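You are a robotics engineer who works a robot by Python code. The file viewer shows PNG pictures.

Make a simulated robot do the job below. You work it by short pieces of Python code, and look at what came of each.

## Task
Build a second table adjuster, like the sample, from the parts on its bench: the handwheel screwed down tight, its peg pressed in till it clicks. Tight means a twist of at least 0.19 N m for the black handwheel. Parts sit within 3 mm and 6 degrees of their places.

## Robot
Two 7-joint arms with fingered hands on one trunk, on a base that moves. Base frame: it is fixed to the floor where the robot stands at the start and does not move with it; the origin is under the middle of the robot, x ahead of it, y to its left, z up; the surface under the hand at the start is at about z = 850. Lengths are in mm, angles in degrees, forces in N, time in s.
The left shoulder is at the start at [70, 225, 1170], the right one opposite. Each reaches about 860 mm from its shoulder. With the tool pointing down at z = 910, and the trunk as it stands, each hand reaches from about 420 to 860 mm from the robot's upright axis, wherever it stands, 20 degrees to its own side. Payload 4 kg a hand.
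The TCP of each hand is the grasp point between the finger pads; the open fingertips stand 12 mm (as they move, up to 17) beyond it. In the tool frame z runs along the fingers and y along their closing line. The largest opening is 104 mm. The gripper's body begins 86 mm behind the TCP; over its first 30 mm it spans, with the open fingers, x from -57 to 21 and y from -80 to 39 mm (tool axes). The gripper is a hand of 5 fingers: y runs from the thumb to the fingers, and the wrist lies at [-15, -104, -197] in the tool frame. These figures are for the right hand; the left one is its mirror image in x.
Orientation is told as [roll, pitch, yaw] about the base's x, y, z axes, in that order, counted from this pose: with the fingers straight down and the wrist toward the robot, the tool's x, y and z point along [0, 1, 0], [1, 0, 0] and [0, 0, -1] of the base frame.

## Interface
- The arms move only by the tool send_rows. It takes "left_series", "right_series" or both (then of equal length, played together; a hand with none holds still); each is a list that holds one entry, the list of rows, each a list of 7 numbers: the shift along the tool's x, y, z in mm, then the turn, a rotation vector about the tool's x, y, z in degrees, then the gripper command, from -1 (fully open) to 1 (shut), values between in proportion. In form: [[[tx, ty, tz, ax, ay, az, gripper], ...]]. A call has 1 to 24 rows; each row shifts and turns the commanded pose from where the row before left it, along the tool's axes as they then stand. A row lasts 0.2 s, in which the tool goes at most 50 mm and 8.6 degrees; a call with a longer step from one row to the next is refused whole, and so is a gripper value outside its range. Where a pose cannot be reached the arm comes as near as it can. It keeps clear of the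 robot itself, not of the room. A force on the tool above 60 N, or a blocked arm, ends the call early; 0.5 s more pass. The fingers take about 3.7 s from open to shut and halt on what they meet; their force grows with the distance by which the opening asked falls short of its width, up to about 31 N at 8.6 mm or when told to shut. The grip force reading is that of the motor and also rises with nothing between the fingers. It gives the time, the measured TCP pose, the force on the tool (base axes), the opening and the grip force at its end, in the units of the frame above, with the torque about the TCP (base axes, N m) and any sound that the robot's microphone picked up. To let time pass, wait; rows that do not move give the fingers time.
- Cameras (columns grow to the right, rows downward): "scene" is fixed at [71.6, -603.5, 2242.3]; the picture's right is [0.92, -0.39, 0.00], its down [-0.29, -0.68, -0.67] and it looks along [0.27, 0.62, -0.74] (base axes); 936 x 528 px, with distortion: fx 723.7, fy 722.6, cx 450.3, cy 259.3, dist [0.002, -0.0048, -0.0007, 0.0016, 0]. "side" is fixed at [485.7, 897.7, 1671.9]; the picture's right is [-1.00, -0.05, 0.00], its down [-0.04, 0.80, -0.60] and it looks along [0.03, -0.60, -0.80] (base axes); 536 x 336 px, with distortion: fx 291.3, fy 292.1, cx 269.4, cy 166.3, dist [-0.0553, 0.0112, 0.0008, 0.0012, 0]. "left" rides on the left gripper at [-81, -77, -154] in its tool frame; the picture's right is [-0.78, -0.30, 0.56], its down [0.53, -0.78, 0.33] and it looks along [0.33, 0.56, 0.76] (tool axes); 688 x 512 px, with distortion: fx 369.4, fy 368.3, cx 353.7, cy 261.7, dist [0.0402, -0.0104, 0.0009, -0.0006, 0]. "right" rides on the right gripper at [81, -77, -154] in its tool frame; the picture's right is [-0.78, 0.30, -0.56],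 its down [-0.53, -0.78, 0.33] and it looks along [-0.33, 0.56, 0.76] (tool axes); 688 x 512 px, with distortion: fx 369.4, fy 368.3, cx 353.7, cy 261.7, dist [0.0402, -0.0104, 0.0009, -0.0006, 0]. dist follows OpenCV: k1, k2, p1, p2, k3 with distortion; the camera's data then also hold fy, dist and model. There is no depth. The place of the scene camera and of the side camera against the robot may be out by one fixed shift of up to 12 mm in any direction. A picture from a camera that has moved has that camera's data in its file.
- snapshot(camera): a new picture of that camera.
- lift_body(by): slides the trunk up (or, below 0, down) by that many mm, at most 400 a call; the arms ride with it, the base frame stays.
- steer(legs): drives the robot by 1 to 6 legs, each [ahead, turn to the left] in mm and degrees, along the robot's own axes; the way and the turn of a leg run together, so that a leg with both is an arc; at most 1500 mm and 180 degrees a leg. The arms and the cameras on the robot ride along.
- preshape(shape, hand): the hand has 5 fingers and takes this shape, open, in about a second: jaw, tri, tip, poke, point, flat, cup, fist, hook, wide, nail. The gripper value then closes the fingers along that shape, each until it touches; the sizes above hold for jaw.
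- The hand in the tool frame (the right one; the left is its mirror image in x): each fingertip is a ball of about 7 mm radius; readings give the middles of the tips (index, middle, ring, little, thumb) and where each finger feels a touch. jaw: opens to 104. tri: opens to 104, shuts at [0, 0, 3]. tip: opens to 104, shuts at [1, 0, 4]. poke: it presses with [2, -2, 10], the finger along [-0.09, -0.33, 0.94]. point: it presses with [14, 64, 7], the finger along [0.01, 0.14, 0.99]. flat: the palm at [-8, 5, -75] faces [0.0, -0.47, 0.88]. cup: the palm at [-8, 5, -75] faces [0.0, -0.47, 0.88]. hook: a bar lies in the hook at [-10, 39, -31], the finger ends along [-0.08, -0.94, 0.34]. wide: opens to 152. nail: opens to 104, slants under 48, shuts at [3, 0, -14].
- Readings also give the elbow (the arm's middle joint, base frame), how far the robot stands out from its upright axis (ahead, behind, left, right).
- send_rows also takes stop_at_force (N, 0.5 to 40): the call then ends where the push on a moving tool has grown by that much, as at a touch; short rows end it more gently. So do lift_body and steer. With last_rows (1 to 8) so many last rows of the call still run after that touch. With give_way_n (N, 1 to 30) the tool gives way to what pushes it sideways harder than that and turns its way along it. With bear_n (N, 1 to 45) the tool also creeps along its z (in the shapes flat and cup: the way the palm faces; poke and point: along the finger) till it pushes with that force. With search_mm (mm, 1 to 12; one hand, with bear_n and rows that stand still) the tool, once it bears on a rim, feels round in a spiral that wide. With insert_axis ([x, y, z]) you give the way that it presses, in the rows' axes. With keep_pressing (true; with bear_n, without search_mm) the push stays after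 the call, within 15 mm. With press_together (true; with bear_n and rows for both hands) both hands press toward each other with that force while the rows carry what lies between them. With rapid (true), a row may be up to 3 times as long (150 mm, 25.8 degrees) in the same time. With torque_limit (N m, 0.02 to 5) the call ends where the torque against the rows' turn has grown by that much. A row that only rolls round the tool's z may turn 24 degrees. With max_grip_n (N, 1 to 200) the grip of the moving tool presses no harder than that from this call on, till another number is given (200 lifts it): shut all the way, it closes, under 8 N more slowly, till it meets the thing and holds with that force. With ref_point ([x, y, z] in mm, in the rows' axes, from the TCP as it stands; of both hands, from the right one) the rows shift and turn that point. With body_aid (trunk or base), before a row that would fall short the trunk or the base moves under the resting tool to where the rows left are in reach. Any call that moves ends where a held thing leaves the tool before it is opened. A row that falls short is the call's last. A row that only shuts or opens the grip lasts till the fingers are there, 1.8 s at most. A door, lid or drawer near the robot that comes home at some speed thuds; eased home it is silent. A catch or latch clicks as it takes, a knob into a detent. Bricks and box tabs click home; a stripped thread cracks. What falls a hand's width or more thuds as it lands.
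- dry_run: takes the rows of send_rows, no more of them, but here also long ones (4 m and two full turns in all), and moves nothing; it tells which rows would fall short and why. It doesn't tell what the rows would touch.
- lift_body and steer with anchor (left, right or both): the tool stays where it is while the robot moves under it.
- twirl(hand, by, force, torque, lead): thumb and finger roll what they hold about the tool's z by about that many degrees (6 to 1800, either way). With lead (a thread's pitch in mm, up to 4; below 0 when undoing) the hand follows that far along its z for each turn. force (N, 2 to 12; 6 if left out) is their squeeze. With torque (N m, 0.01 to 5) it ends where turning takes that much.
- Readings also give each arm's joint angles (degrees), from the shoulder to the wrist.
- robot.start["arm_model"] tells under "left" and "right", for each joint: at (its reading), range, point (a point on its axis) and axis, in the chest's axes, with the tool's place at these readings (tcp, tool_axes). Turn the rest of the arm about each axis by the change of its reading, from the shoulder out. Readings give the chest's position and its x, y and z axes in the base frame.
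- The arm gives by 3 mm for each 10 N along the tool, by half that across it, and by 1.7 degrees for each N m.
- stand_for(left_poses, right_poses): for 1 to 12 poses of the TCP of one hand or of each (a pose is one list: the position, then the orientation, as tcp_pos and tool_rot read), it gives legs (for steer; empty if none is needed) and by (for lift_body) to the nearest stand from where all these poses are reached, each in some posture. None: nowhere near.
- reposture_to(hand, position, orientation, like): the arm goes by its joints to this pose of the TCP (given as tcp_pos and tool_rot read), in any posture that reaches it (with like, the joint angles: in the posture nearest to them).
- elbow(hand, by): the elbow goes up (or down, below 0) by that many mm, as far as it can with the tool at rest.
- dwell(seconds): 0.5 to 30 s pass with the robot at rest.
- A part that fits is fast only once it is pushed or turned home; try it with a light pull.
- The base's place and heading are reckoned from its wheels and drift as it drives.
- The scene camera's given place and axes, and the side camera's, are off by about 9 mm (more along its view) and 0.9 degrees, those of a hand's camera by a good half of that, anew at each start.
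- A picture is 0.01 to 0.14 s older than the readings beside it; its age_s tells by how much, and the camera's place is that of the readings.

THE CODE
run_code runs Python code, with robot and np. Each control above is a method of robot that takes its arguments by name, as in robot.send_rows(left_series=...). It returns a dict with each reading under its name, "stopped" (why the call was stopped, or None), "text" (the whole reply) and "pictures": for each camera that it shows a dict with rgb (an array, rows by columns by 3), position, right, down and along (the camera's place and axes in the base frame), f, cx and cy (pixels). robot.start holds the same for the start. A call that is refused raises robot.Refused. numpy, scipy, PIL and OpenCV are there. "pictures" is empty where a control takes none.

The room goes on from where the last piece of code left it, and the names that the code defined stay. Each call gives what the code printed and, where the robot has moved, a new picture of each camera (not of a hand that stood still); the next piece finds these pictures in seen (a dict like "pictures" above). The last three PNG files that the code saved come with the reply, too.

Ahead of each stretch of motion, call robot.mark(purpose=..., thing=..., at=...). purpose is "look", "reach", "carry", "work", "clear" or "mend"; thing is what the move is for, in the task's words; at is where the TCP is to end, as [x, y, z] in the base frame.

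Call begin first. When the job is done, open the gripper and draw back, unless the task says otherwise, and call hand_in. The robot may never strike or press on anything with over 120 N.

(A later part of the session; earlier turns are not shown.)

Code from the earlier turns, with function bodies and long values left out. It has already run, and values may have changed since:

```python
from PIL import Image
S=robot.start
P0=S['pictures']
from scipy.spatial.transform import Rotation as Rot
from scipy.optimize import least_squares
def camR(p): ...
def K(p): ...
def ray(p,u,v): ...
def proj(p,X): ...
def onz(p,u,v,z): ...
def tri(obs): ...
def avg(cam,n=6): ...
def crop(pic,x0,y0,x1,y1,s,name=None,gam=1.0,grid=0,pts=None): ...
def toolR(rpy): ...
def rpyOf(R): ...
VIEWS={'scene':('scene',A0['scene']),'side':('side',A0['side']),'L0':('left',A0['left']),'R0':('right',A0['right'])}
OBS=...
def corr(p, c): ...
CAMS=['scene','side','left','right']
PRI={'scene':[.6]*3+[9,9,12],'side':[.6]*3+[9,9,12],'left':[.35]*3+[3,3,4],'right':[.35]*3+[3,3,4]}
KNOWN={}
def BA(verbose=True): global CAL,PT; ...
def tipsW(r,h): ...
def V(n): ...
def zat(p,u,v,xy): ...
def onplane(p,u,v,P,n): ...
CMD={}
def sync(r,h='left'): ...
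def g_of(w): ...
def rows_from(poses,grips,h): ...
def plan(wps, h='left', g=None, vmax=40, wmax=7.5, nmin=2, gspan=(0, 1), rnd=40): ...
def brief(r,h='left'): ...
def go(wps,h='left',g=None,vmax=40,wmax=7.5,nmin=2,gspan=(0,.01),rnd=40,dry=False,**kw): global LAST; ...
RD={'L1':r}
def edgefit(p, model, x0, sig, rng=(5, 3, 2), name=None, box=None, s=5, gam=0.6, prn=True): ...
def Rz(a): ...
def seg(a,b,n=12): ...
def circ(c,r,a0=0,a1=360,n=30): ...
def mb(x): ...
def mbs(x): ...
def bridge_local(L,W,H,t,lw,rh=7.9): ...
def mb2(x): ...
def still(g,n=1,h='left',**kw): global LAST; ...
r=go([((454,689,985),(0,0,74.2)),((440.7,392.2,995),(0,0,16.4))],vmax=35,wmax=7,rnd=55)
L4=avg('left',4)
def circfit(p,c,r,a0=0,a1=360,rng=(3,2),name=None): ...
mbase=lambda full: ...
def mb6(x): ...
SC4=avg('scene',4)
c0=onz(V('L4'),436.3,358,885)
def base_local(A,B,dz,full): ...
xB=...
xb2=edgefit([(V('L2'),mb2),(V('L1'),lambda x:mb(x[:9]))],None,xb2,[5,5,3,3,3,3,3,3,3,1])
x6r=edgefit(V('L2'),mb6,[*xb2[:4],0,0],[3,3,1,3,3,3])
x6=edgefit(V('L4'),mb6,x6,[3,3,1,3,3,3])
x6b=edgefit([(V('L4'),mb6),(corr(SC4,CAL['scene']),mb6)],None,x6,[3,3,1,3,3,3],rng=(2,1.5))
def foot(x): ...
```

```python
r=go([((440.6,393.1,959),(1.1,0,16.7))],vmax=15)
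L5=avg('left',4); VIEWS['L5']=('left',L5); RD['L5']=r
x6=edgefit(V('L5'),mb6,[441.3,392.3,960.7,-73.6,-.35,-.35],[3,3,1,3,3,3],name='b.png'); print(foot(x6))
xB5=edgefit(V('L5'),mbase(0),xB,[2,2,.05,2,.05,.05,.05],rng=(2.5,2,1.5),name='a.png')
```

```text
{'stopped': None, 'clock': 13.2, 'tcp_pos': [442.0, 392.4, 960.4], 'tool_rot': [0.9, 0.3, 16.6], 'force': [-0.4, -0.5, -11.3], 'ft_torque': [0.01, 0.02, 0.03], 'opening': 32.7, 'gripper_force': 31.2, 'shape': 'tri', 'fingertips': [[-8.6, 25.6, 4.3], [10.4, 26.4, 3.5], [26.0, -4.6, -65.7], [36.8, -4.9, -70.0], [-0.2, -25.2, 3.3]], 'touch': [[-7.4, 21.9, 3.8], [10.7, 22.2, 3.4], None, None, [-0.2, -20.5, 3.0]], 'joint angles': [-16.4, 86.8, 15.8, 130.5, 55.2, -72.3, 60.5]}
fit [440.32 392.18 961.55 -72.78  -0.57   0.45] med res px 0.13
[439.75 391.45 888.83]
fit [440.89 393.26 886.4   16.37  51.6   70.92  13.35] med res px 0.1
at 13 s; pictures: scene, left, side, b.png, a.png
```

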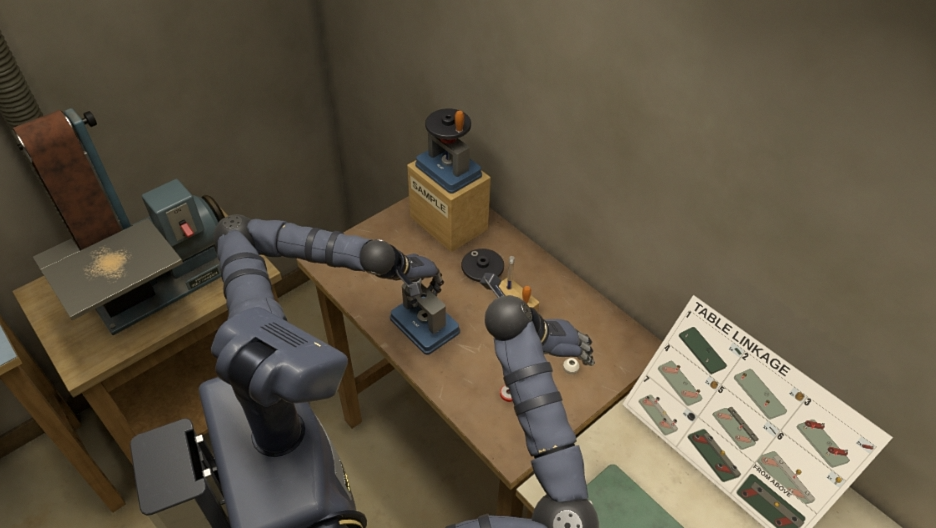

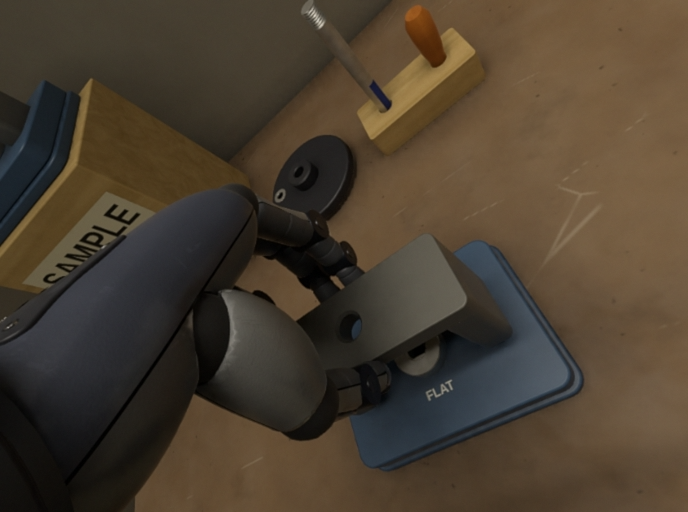

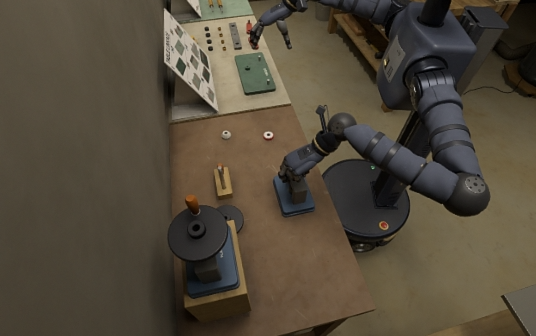

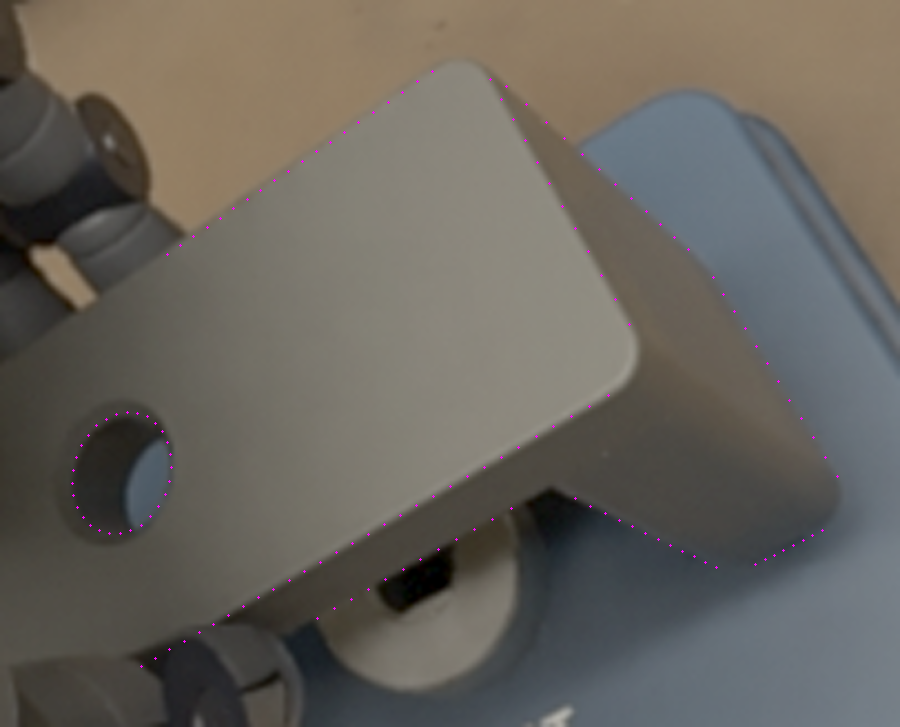

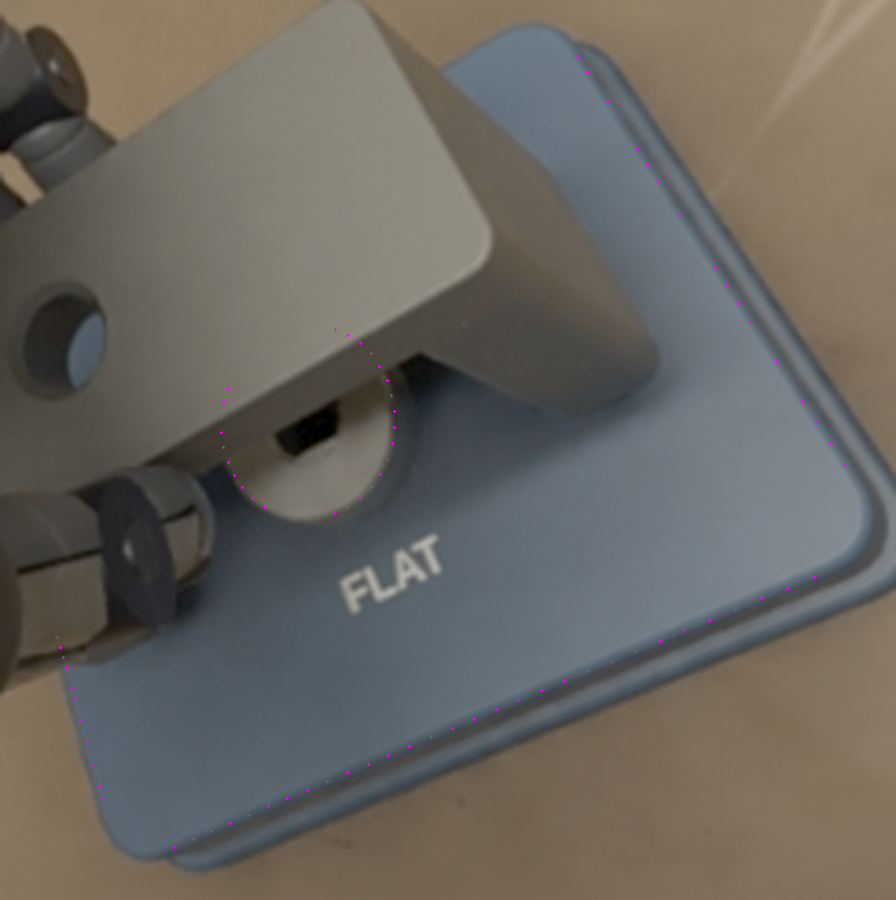

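```python
def Tcam(p): T=np.eye(4); T[:3,:3]=camR(p).T; T[:3,3]=p['position']; return T
M=Tcam(V('L5'))@np.linalg.inv(Tcam(V('L4')))
f2=M[:3,:3]@foot(x6b)+M[:3,3]; print(f2,Rot.from_matrix(M[:3,:3]).as_rotvec(degrees=True))
f=(f2+foot(x6))/2; d=np.array([441.1,392.9])-f[:2]; print(d)
p=CMD['left'][0].copy(); p[:2]+=d
r=go([((p[0],p[1],956),(1.2,0,16.6)),((p[0],p[1],941),(1.2,0,16.6))],vmax=3,rnd=1,stop_at_force=14)
print(r['text'][:600])
```

```text
[440.27 391.61 888.61] [0.91 0.33 0.13]
[1.09 1.37]
{'stopped': None, 'clock': 15.4, 'tcp_pos': [441.9, 392.5, 947.2], 'tool_rot': [1.2, -0.1, 16.4], 'force': [0.0, -1.8, -2.8], 'ft_torque': [-0.04, 0.03, -0.03], 'opening': 32.7, 'gripper_force': 31.0, 'shape': 'tri', 'fingertips': [[-8.6, 25.6, 4.3], [10.4, 26.4, 3.5], [26.0, -4.6, -65.7], [36.8, -4.9, -70.0], [-0.2, -25.2, 3.3]], 'touch': [[-8.3, 22.1, 4.6], [10.2, 22.5, 4.4], None, None, [-0.1, -20.5, 2.8]], 'joint angles': [-17.6, 87.6, 13.2, 129.9, 52.6, -69.4, 62.1]}
clock: 15.4
left_tcp_pos: [441.9, 392.5, 947.2]
left_tool_rot: [1.2, -0.1, 16.4]
left_force: [0.0, -1.8, -2.8]
left_ft_torque: [-0.04, 0.03, -0.03]
left_opening: 32.7
left_gripper_force: 31.0
left_shape: tri
left_fingertips: [[-8.6, 25.6, 4.3], [10.4, 26.4, 3.5], [26.0, -4.6, -65.7], [36.8, -4.9, -70.0], [-0.2, -25.2, 3.3]]
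left_touch: [[-8.3, 22.1, 4.6], [10.2, 22.5, 4.4], -, -, [-0.1, -20.5, 2.8]]
left_joint angles: [-17.6, 87.6, 13.2, 129.9, 52.6, -69.4, 62.1]
left_elbow: [86.4, 556.9, 1155.4]
right_tcp_pos: [536.5, 6.2, 1157.1]
right_tool_rot: [0.0, 0.1, 0.0]
right_force: [-0.1, -0.4, 1.0]
at 15 s; pictures: scene, left, side
```

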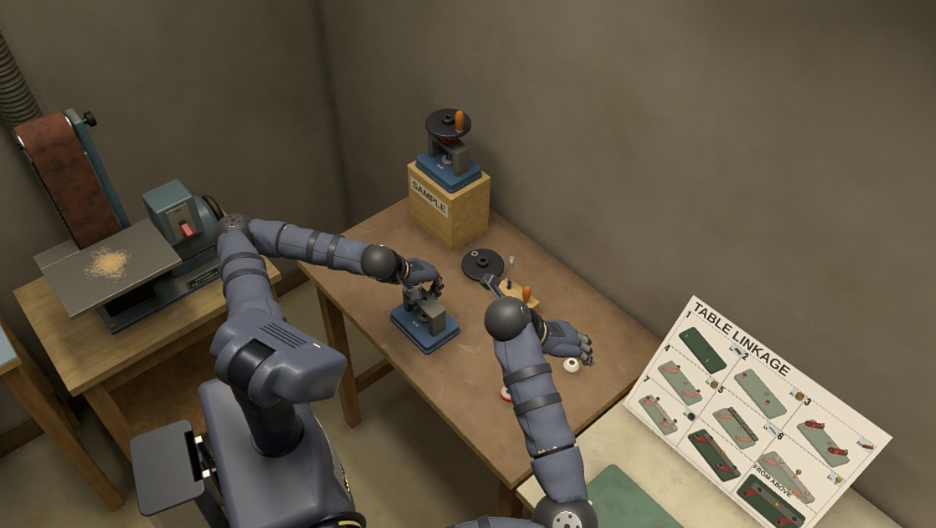

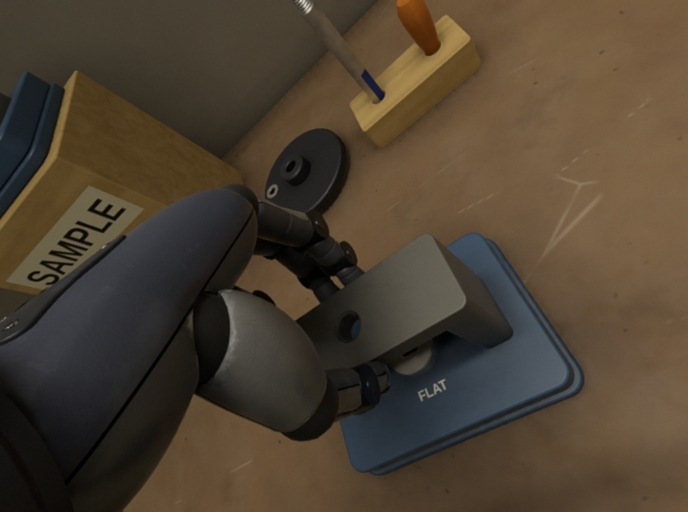

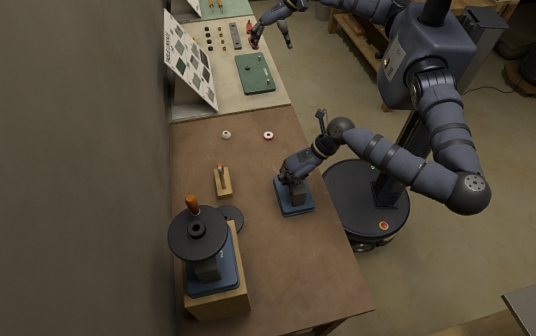

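```python
robot.mark(purpose='work',thing='bridge',at=[441.9,392.5,946])
r=still(1,5,bear_n=18)
print(r['text'][-500:])
L6=avg('left',4); VIEWS['L6']=('left',L6); RD['L6']=r
SC6=avg('scene',4)
x6=edgefit([(V('L6'),mb6),(corr(SC6,CAL['scene']),mb6)],None,[441.3,392.3,947.5,-73.6,-.35,-.35],[3,3,2,3,3,3],rng=(3,2,1.5),name='b.png'); print(foot(x6))
xB6=edgefit(V('L6'),mbase(0),xB,[2,2,.05,2,.05,.05,.05],rng=(2.5,2,1.5))
a=crop(SC6,385,275,465,360,7,None,.7); b=crop(SC6,408,115,488,200,7,None,.7); Image.fromarray(np.hstack([a,b])).save('a.png')
```

```text
{'stopped': None, 'clock': 16.8, 'tcp_pos': [442.1, 393.1, 946.3], 'tool_rot': [1.1, -0.3, 16.4], 'force': [-0.9, -0.1, 6.5], 'mean force': [-0.92, -0.49, 5.01], 'ft_torque': [-0.04, 0.05, -0.03], 'opening': 32.9, 'gripper_force': 30.8, 'shape': 'tri', 'fingertips': [[-7.8, 24.9, 4.2], [10.5, 24.4, 2.7], [26.0, -4.6, -65.7], [36.8, -4.9, -70.0], [-0.2, -25.2, 3.3]], 'touch': [[-7.7, 22.4, 4.4], [10.2, 20.6, 3.4], None, None, [-0.1, -20.7, 2.6]], 'joint angles': [-17.6, 87.5, 13.0, 129.9, 52.1, -69.2, 62.2]}
 3.2], [-11.1, 59.1, 3.8], [-27.7, 59.3, -0.1], [-42.6, 56.4, -19.5], [-0.1, -59.7, 2.3]]
right_joint angles: [99.1, 14.4, -67.6, 95.5, -116.5, 105.7, -108.0]
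right_elbow: [389.3, -289.7, 1229.5]
left joints allow a turn about the tool's z of: [220.0, -120.0]
trunk travel left (down, up): [-665.0, 275.0]
robot x, y, heading: [-6.4, 0.4, -0.1]
stands out: [611.0, 270.0, 624.0, 358.0]
chest position: [-0.7, -0.0, 1170.5]
chest axes: [[1.0, 0.0, 0.0006], [0.0, 1.0, 0.0004], [-0.0006, -0.0004, 1.0]]
fit [442.09 393.55 947.08 -73.48  -0.55   0.12] med res px 0.21
[441.94 392.85 874.36]
fit [441.44 394.27 886.39  16.35  51.59  71.8   13.34] med res px 0.1
at 17 s; pictures: scene, side, b.png, a.png
```

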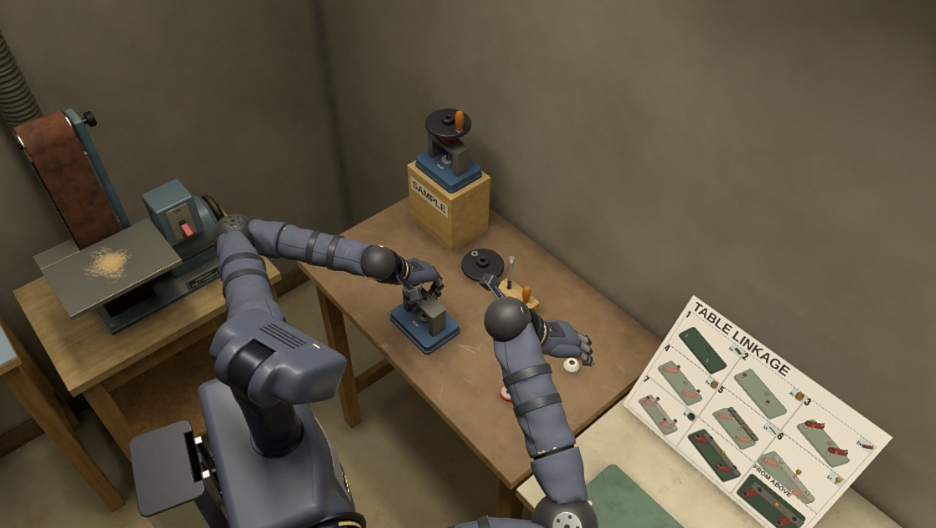

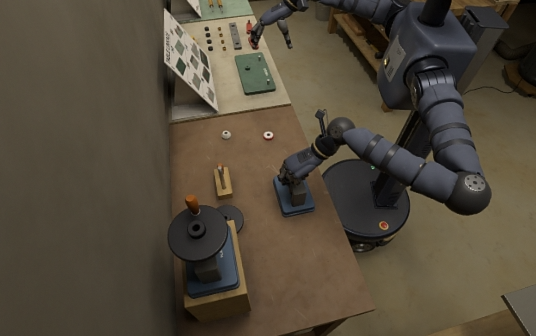

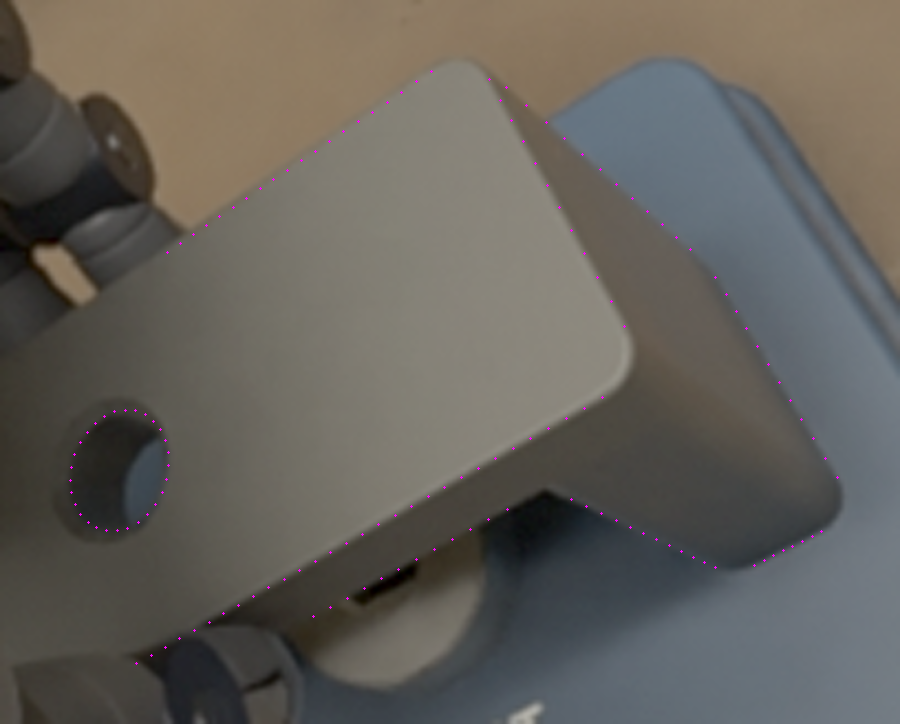

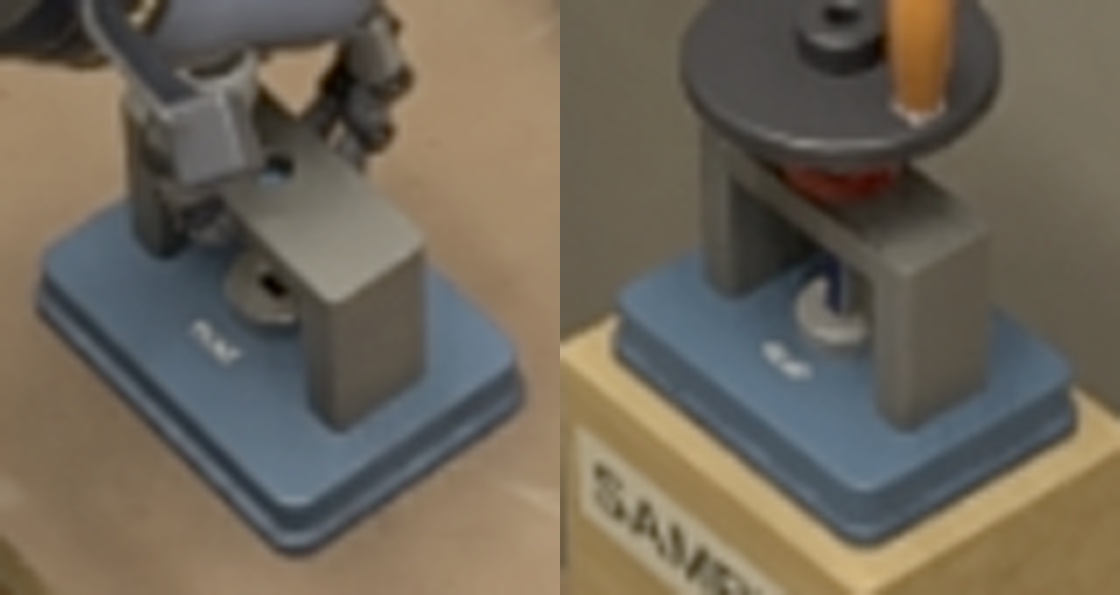

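```python
print(tri([(V('L0'),510.5,333.3),(V('L4'),448.3,404.3)]))
def around(p,X,w,s,gam=.7,grid=5,pts=None):
    u=proj(p,X)[0].round().astype(int); return crop(p,max(0,u[0]-w),max(0,u[1]-w),max(0,u[0]-w)+2*w,max(0,u[1]-w)+2*w,s,None,gam,grid,None if pts is None else proj(p,pts))
def mosaic(ims,name,nc=2):
    while len(ims)%nc: ims.append(np.zeros_like(ims[0]))
    Image.fromarray(np.vstack([np.hstack(ims[i:i+nc]) for i in range(0,len(ims),nc)])).save(name)
def sil(p,a,b,r,n=20,sides=(1,-1)):
    a=np.array(a,float);b=np.array(b,float); ax=(b-a)/np.linalg.norm(b-a); v=a-p['position']; s=np.cross(ax,v); s/=np.linalg.norm(s)
    return [seg(a+k*r*s,b+k*r*s,n) for k in sides]
def msp(p):
    def m(x):
        bx,by,tx,ty,tz,r,ph,al,zf=x; P=lambda z:np.array([bx,by,876])+(np.array([tx,ty,tz])-[bx,by,876])*(z-876)/(tz-876)
        e=lambda a:r*np.array([np.cos(np.radians(a)),np.sin(np.radians(a)),0])
        return sil(p,P(905),P(965),r)+[circ(P(tz),r,n=14),seg(P(880)+e(ph-al),P(zf-2)+e(ph-al)),seg(P(880)+e(ph+al),P(zf-2)+e(ph+al)),seg(P(zf)+.75*e(ph-al)+.25*e(ph+al),P(zf)+.25*e(ph-al)+.75*e(ph+al),4)]
    return m
SCc=corr(SC6,CAL['scene'])
vs=[V('L4'),V('L5'),V('L0'),SCc]
xs=edgefit([(p,msp(p)) for p in vs],None,[670.4,395.3,670.4,395.3,985,6,240,45,900],[2,2,2,2,2,.5,20,15,6],rng=(2.5,2,1.5))
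mosaic([around(p,[670.4,395.3,888],w,480/(2*w),pts=np.vstack(msp(p)(xs))) for p,w in zip(vs,[20,20,15,10])],'a.png')
```

```text
(array([410.64, 393.36, 873.89]), [0.4, 0.4])
fit [669.28 395.32 670.98 395.41 984.86   6.19 239.83  38.78 899.47] med res px 0.07
at 17 s; pictures: a.png
```

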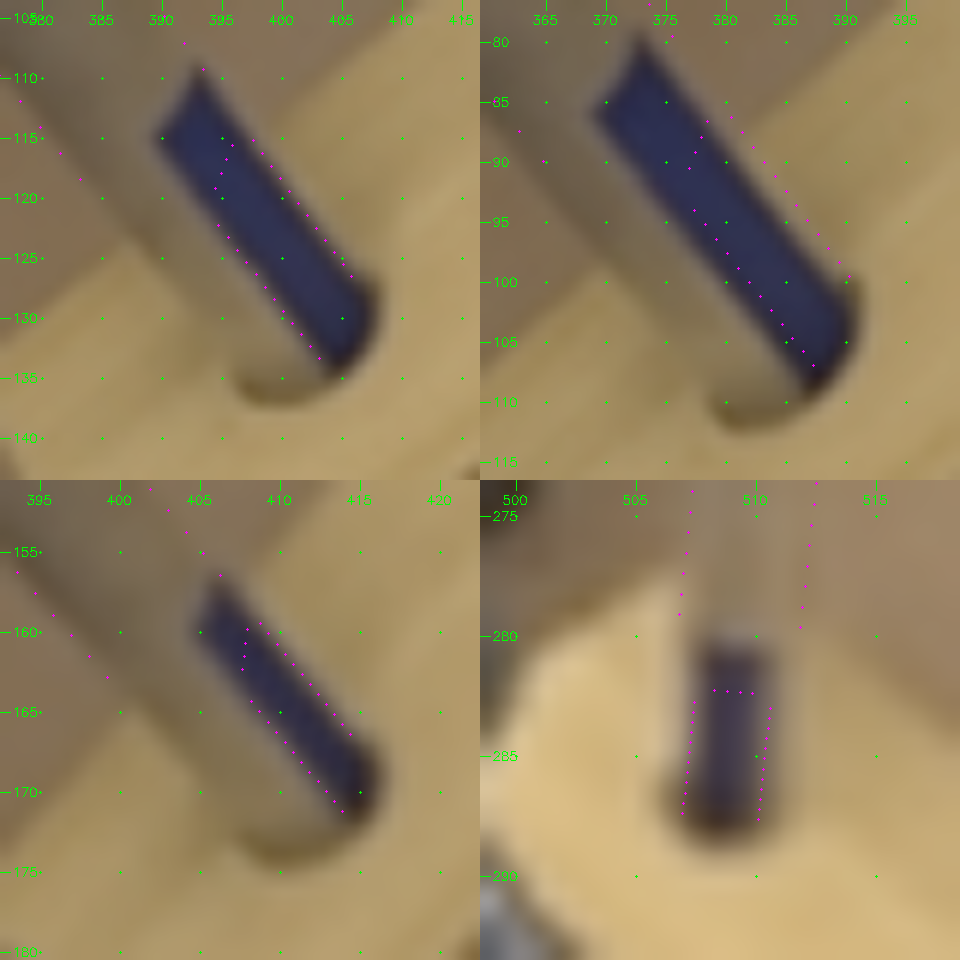

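```python
robot.mark(purpose='clear',thing='bridge',at=[442,393,1000])
r=still(g_of(58))
robot.mark(purpose='reach',thing='spindle',at=[670.7,395.4,967])
r=go([((442,393,1010),(0,0,16.4)),((670.7,395.4,1030),(0,0,15)),((670.7,395.4,990),(0,0,15))],g=g_of(44),gspan=(.4,.6),rnd=35)
L7=avg('left',4); VIEWS['L7']=('left',L7); RD['L7']=r
crop(L7,320,290,480,410,7,'a.png',.7,10,proj(V('L7'),np.vstack(msp(V('L7'))(xs))))
```

```text
{'stopped': None, 'clock': 20.2, 'tcp_pos': [439.4, 393.2, 945.8], 'tool_rot': [1.0, 0.0, 16.4], 'force': [0.2, -0.5, 0.0], 'mean force': [0.19, -0.3, -1.26], 'ft_torque': [0.01, 0.02, 0.0], 'opening': 58.4, 'gripper_force': 0.1, 'shape': 'tri', 'fingertips': [[-8.3, 35.9, 4.4], [8.0, 35.8, 4.5], [24.1, -6.7, -55.7], [36.1, -8.1, -62.1], [-0.2, -36.9, 3.3]], 'joint angles': [-17.2, 86.8, 13.2, 130.0, 52.5, -70.0, 61.4]}
{'stopped': None, 'clock': 22.8, 'tcp_pos': [670.1, 397.2, 980.7], 'tool_rot': [0.1, 0.5, 15.1], 'force': [-0.1, -1.0, -0.5], 'ft_torque': [-0.04, -0.05, 0.03], 'opening': 43.5, 'gripper_force': 0.0, 'shape': 'tri', 'fingertips': [[-8.5, 29.4, 4.1], [8.9, 29.3, 4.7], [24.5, -6.3, -55.3], [36.0, -8.5, -61.2], [-0.2, -30.5, 3.1]], 'joint angles': [-56.9, 135.8, 34.1, 78.1, 92.2, -38.5, 49.4]}
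at 23 s; pictures: scene, left, side, a.png
```

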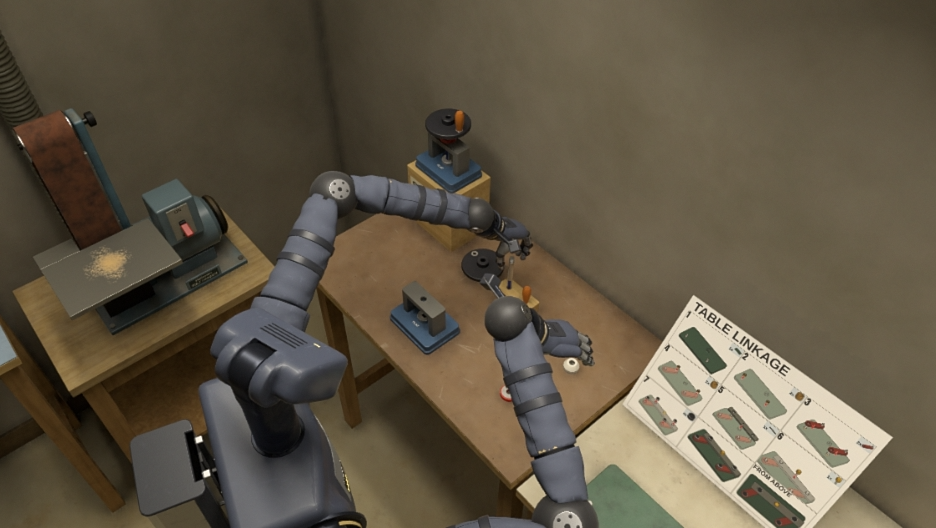

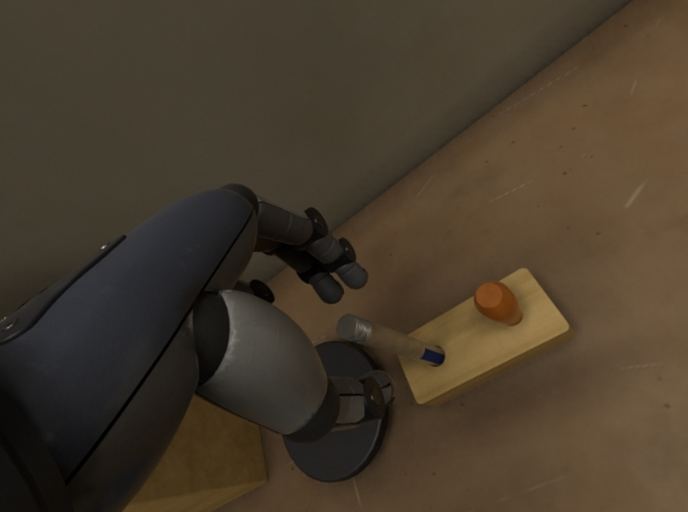

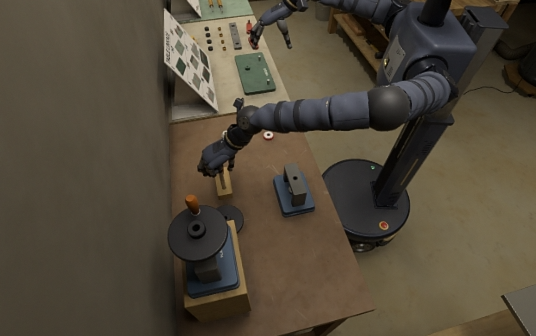

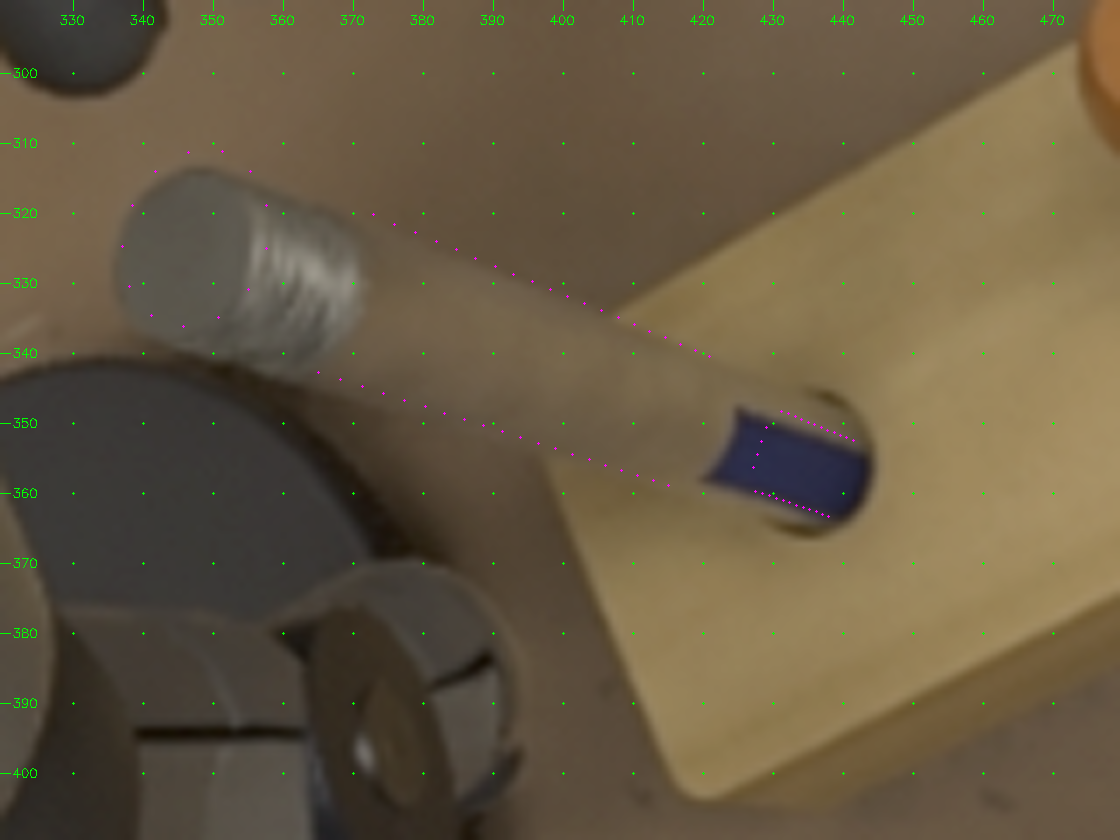

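```python
sync(r); CMD['left']=(CMD['left'][0],toolR((0.1,0.3,15.05)))
VN={}
def V(n):
    c,p=VIEWS[n]; return corr(p,CAL[c]+VN.get(n,0))
def VN0(n):
    c,p=VIEWS[n]; return corr(p,CAL[c])
def BA(verbose=False):
    global CAL,PT,VN
    names=list(OBS); hv=[v for v,(c,p) in VIEWS.items() if c in('left','right') and any(v in o for o in OBS.values())]
    k0=24+6*len(hv)
    x0=[np.zeros(k0)]+[tri([(VIEWS[v][1],*uv[:2]) for v,uv in OBS[n].items()])[0] if len(OBS[n])>1 else np.array(KNOWN[n][0],float) for n in names]
    byv={v:[(i,*OBS[n][v][:2],(OBS[n][v][2] if len(OBS[n][v])>2 else .4)) for i,n in enumerate(names) if v in OBS[n]] for v in VIEWS}
    byv={v:np.array(a,float) for v,a in byv.items() if a}
    def res(x,show=False):
        C={c:x[6*i:6*i+6] for i,c in enumerate(CAMS)}; N={v:x[24+6*i:30+6*i] for i,v in enumerate(hv)}
        X=x[k0:].reshape(-1,3)
        r=[C[c]/PRI[c] for c in CAMS]+[N[v]/np.array([.1]*3+[.6]*3) for v in hv]
        for v,a in byv.items():
            c,p=VIEWS[v]; e=proj(corr(p,C[c]+N.get(v,0)),X[a[:,0].astype(int)])-a[:,1:3]; r.append((e/a[:,3:]).ravel())
            if show: print(v,{names[int(i)]:ee.round(1).tolist() for i,ee in zip(a[:,0],e) if np.abs(ee).max()>.7})
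        for i,n in enumerate(names):
            if n in KNOWN: r.append((X[i]-KNOWN[n][0])/KNOWN[n][1])
        return np.concatenate(r)
    s=least_squares(res,np.concatenate(x0),loss='soft_l1',f_scale=2)
    if verbose: res(s.x,True)
    CAL={c:s.x[6*i:6*i+6] for i,c in enumerate(CAMS)}; VN={v:s.x[24+6*i:30+6*i] for i,v in enumerate(hv)}
    PT=dict(zip(names,s.x[k0:].reshape(-1,3)))
    print({c:CAL[c].round(2) for c in CAL})
OBS['spin']['L7']=(346,326.3); OBS['rk1']['L7']=(417.5,405.8,.8); OBS['rk3']['L7']=(571.5,328.5,1); OBS['rk4']['L7']=(524.5,266.5,1); OBS['peg']['L7']=(488.6,295.8,.8)
BA(True); print({k:PT[k].round(1) for k in ['sock','spin','peg','hub','collar','bear']},VN['L7'])
p7=VN0('L7')
xs7=edgefit(p7,msp(p7),[669.3,395.3,669.8,395.4,985,6.1,240,37,907],[2,2,2,2,.3,.3,20,15,6],rng=(3,2,1.5),name='a.png')
def tcp_from_cam(p,h='left'):
    s=1 if h=='left' else -1
    p0=P0[h]; Rc=camR(p0)@toolR(S[h+'_tool_rot'])  # camera axes in tool frame
    R=camR(p).T@Rc; return np.array(p['position'])-R@np.array([-81*s,-77,-154.]),R
for v in RD: print(v,tcp_from_cam(VIEWS[v][1])[0]-RD[v]['left_tcp_pos'])
```

```text
scene {'lb4': [0.3, -0.8]}
side {}
L0 {}
R0 {}
L1 {}
L2 {}
L4 {}
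L7 {}
{'scene': array([-0.23, -0.22, -0.57,  4.4 ,  1.64, -4.7 ]), 'side': array([ -0.15,   0.16,   0.36,  -6.83,  -0.32, -13.03]), 'left': array([0.09, 0.39, 0.35, 1.39, 0.99, 2.69]), 'right': array([ 0.29,  0.27, -0.18,  0.38,  2.16, -8.24])}
{'sock': array([441.5, 392.3, 887.3]), 'spin': array([669.5, 395.2, 986.5]), 'peg': array([685.8, 339.5, 927.2]), 'hub': array([648.5, 503.2, 878.9]), 'collar': array([701.3, 142.9, 870.9]), 'bear': array([538.8, 137. , 863.5])} [-0.01 -0.    0.03  0.1  -0.12  0.17]
fit [669.53 394.76 669.89 396.14 985.01   6.41 231.54  34.05 907.81] med res px 0.09
L1 [-1.25  1.07 -0.31]
L2 [-0.11  0.08 -0.86]
L3 [-0.39 -1.92 -0.44]
L4 [ 0.94 -1.33 -0.78]
L5 [-2.48 -0.57 -0.57]
L6 [-0.76 -0.21 -1.64]
L7 [-0.24 -0.98 -1.32]
at 23 s; pictures: a.png
```

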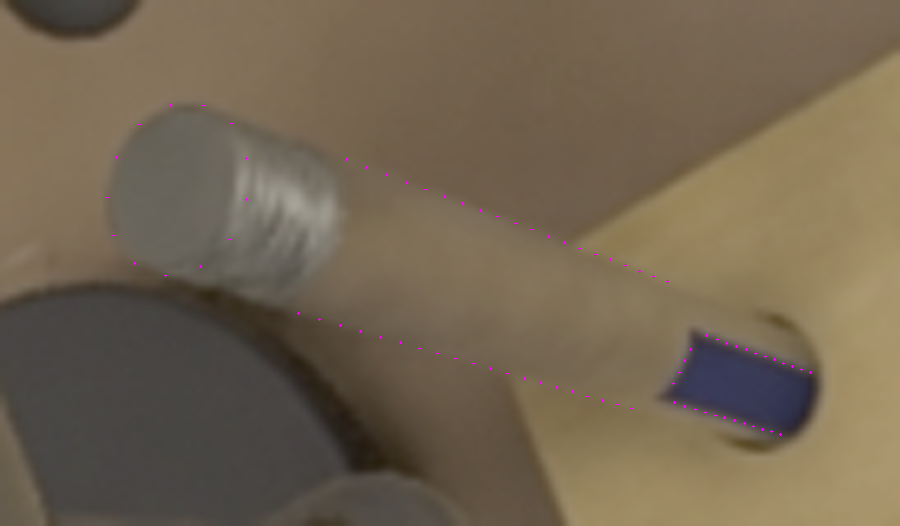

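```python
p=CMD['left'][0]+[-.2,-.4,-16]
r=go([(p,(0,0,15))],g=g_of(24),vmax=12)
r=still(1,max_grip_n=14)
L8=avg('left',4); VIEWS['L8']=('left',L8); RD['L8']=r
crop(L8,290,260,470,400,6,'a.png',.7,10)
```

```text
{'stopped': None, 'clock': 24.1, 'tcp_pos': [670.2, 397.3, 963.2], 'tool_rot': [-0.2, 0.2, 15.2], 'force': [0.1, 0.2, 0.7], 'ft_torque': [0.02, 0.03, -0.02], 'opening': 23.4, 'gripper_force': 0.0, 'shape': 'tri', 'fingertips': [[-9.4, 17.9, 4.1], [9.1, 18.4, 4.3], [25.5, -7.2, -55.9], [37.8, -8.0, -62.5], [-0.9, -17.9, 2.9]], 'joint angles': [-58.4, 135.9, 33.3, 78.5, 90.1, -36.2, 51.9]}
{'stopped': None, 'clock': 25.6, 'tcp_pos': [670.3, 397.4, 962.8], 'tool_rot': [-0.2, 0.2, 15.2], 'force': [-0.1, -0.2, 0.2], 'mean force': [0.03, -0.17, 0.2], 'ft_torque': [0.01, 0.0, 0.02], 'opening': 5.2, 'gripper_force': 9.8, 'shape': 'tri', 'fingertips': [[-8.9, 9.5, 4.1], [8.3, 8.0, 4.7], [24.5, -7.0, -60.4], [35.8, -8.1, -65.5], [0.4, -10.2, 3.1]], 'touch': [[-5.6, 6.0, 4.0], [5.3, 5.7, 4.3], None, None, [0.3, -3.8, 2.6]], 'joint angles': [-58.4, 135.9, 33.3, 78.5, 90.1, -36.1, 51.9]}
at 26 s; pictures: scene, left, side, a.png
```

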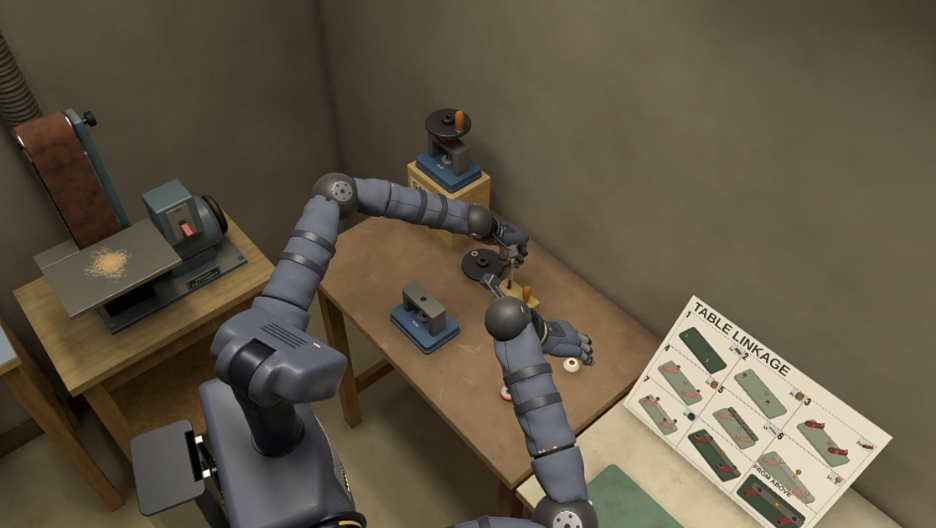

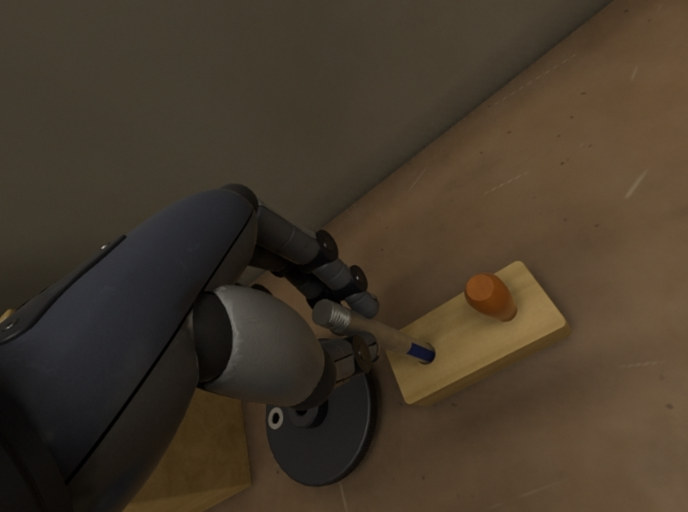

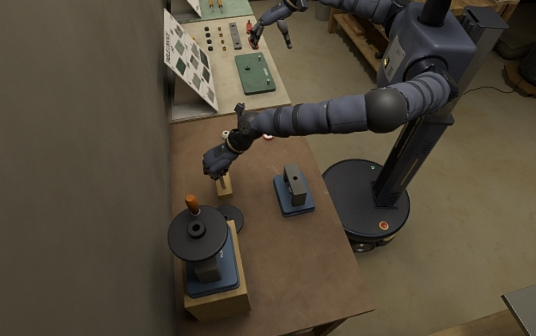

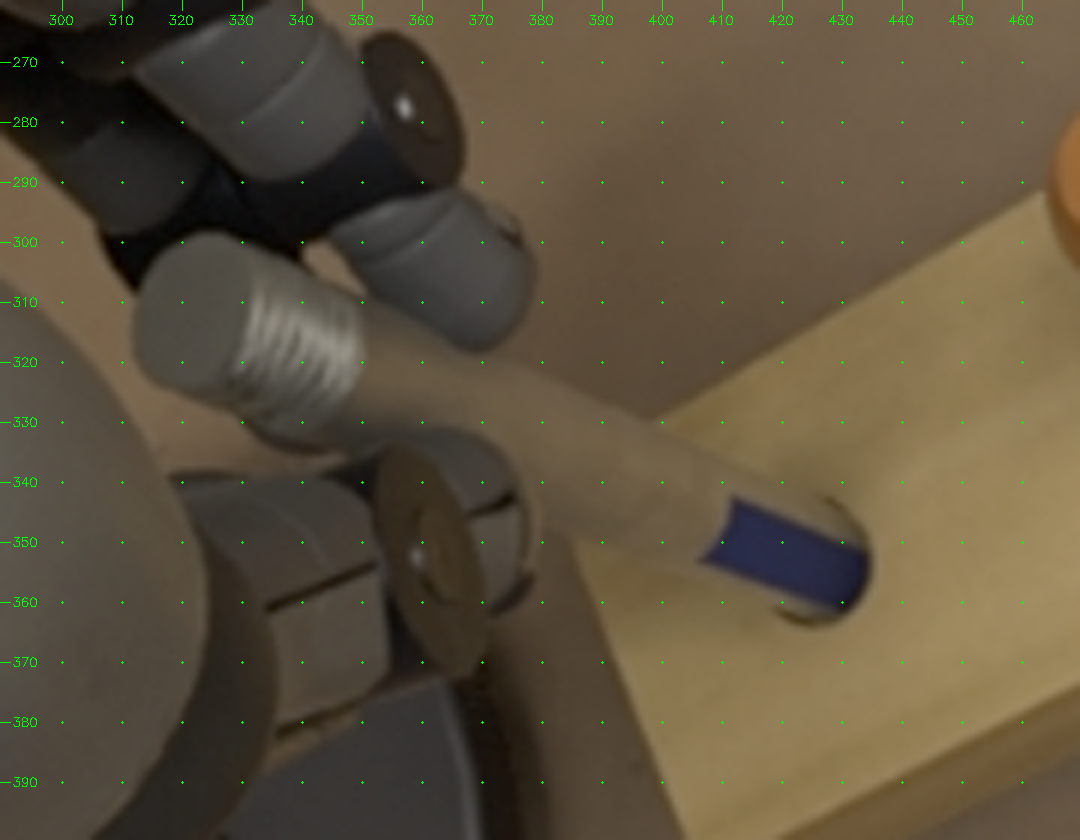

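```python
p=CMD['left'][0]
W=[((p[0],p[1],1075),(0,0,15)),((441.5,392.8,1090),(0,0,-20.6))]
d=go(W,vmax=32,rnd=60,dry=True)
if 'every row' in d['text']:
    robot.mark(purpose='carry',thing='spindle',at=[441.5,392.8,975])
    r=go(W,vmax=32,rnd=60)
    L9=avg('left',5); VIEWS['L9']=('left',L9); RD['L9']=r; SC9=avg('scene',4); SD9=avg('side',4)
    crop(L9,300,280,520,430,5,'a.png',.7,10)
    mosaic([around(corr(SC9,CAL['scene']),[441,392,1010],40,7,grid=10),around(corr(SD9,CAL['side']),[441,392,1010],40,7,grid=10)],'b.png')
```

```text
12 every row is in reach
left fingertips at the last pose, as now bent (base frame): [[448.0, 380.0, 1085.0], [453.0, 397.0, 1085.0], [444.0, 418.0, 1149.0], [447.0, 429.0, 1155.0], [432.0, 396.0, 1086.0]]
{'stopped': None, 'clock': 28.4, 'tcp_pos': [442.4, 393.1, 1088.9], 'tool_rot': [0.3, -0.1, -20.3], 'force': [0.7, 0.5, -0.5], 'ft_torque': [0.01, 0.0, 0.01], 'opening': 3.1, 'gripper_force': 14.0, 'shape': 'tri', 'fingertips': [[-8.9, 9.5, 4.1], [8.4, 6.7, 4.6], [24.4, -3.7, -64.9], [36.9, -5.4, -70.9], [-0.5, -7.8, 3.1]], 'touch': [[-5.4, 6.8, 3.7], [4.9, 4.9, 4.8], None, None, [-0.5, -3.2, 2.9]], 'joint angles': [-13.5, 87.8, 37.3, 116.5, 94.4, -75.2, 6.6]}
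at 28 s; pictures: scene, left, side, a.png, b.png
```

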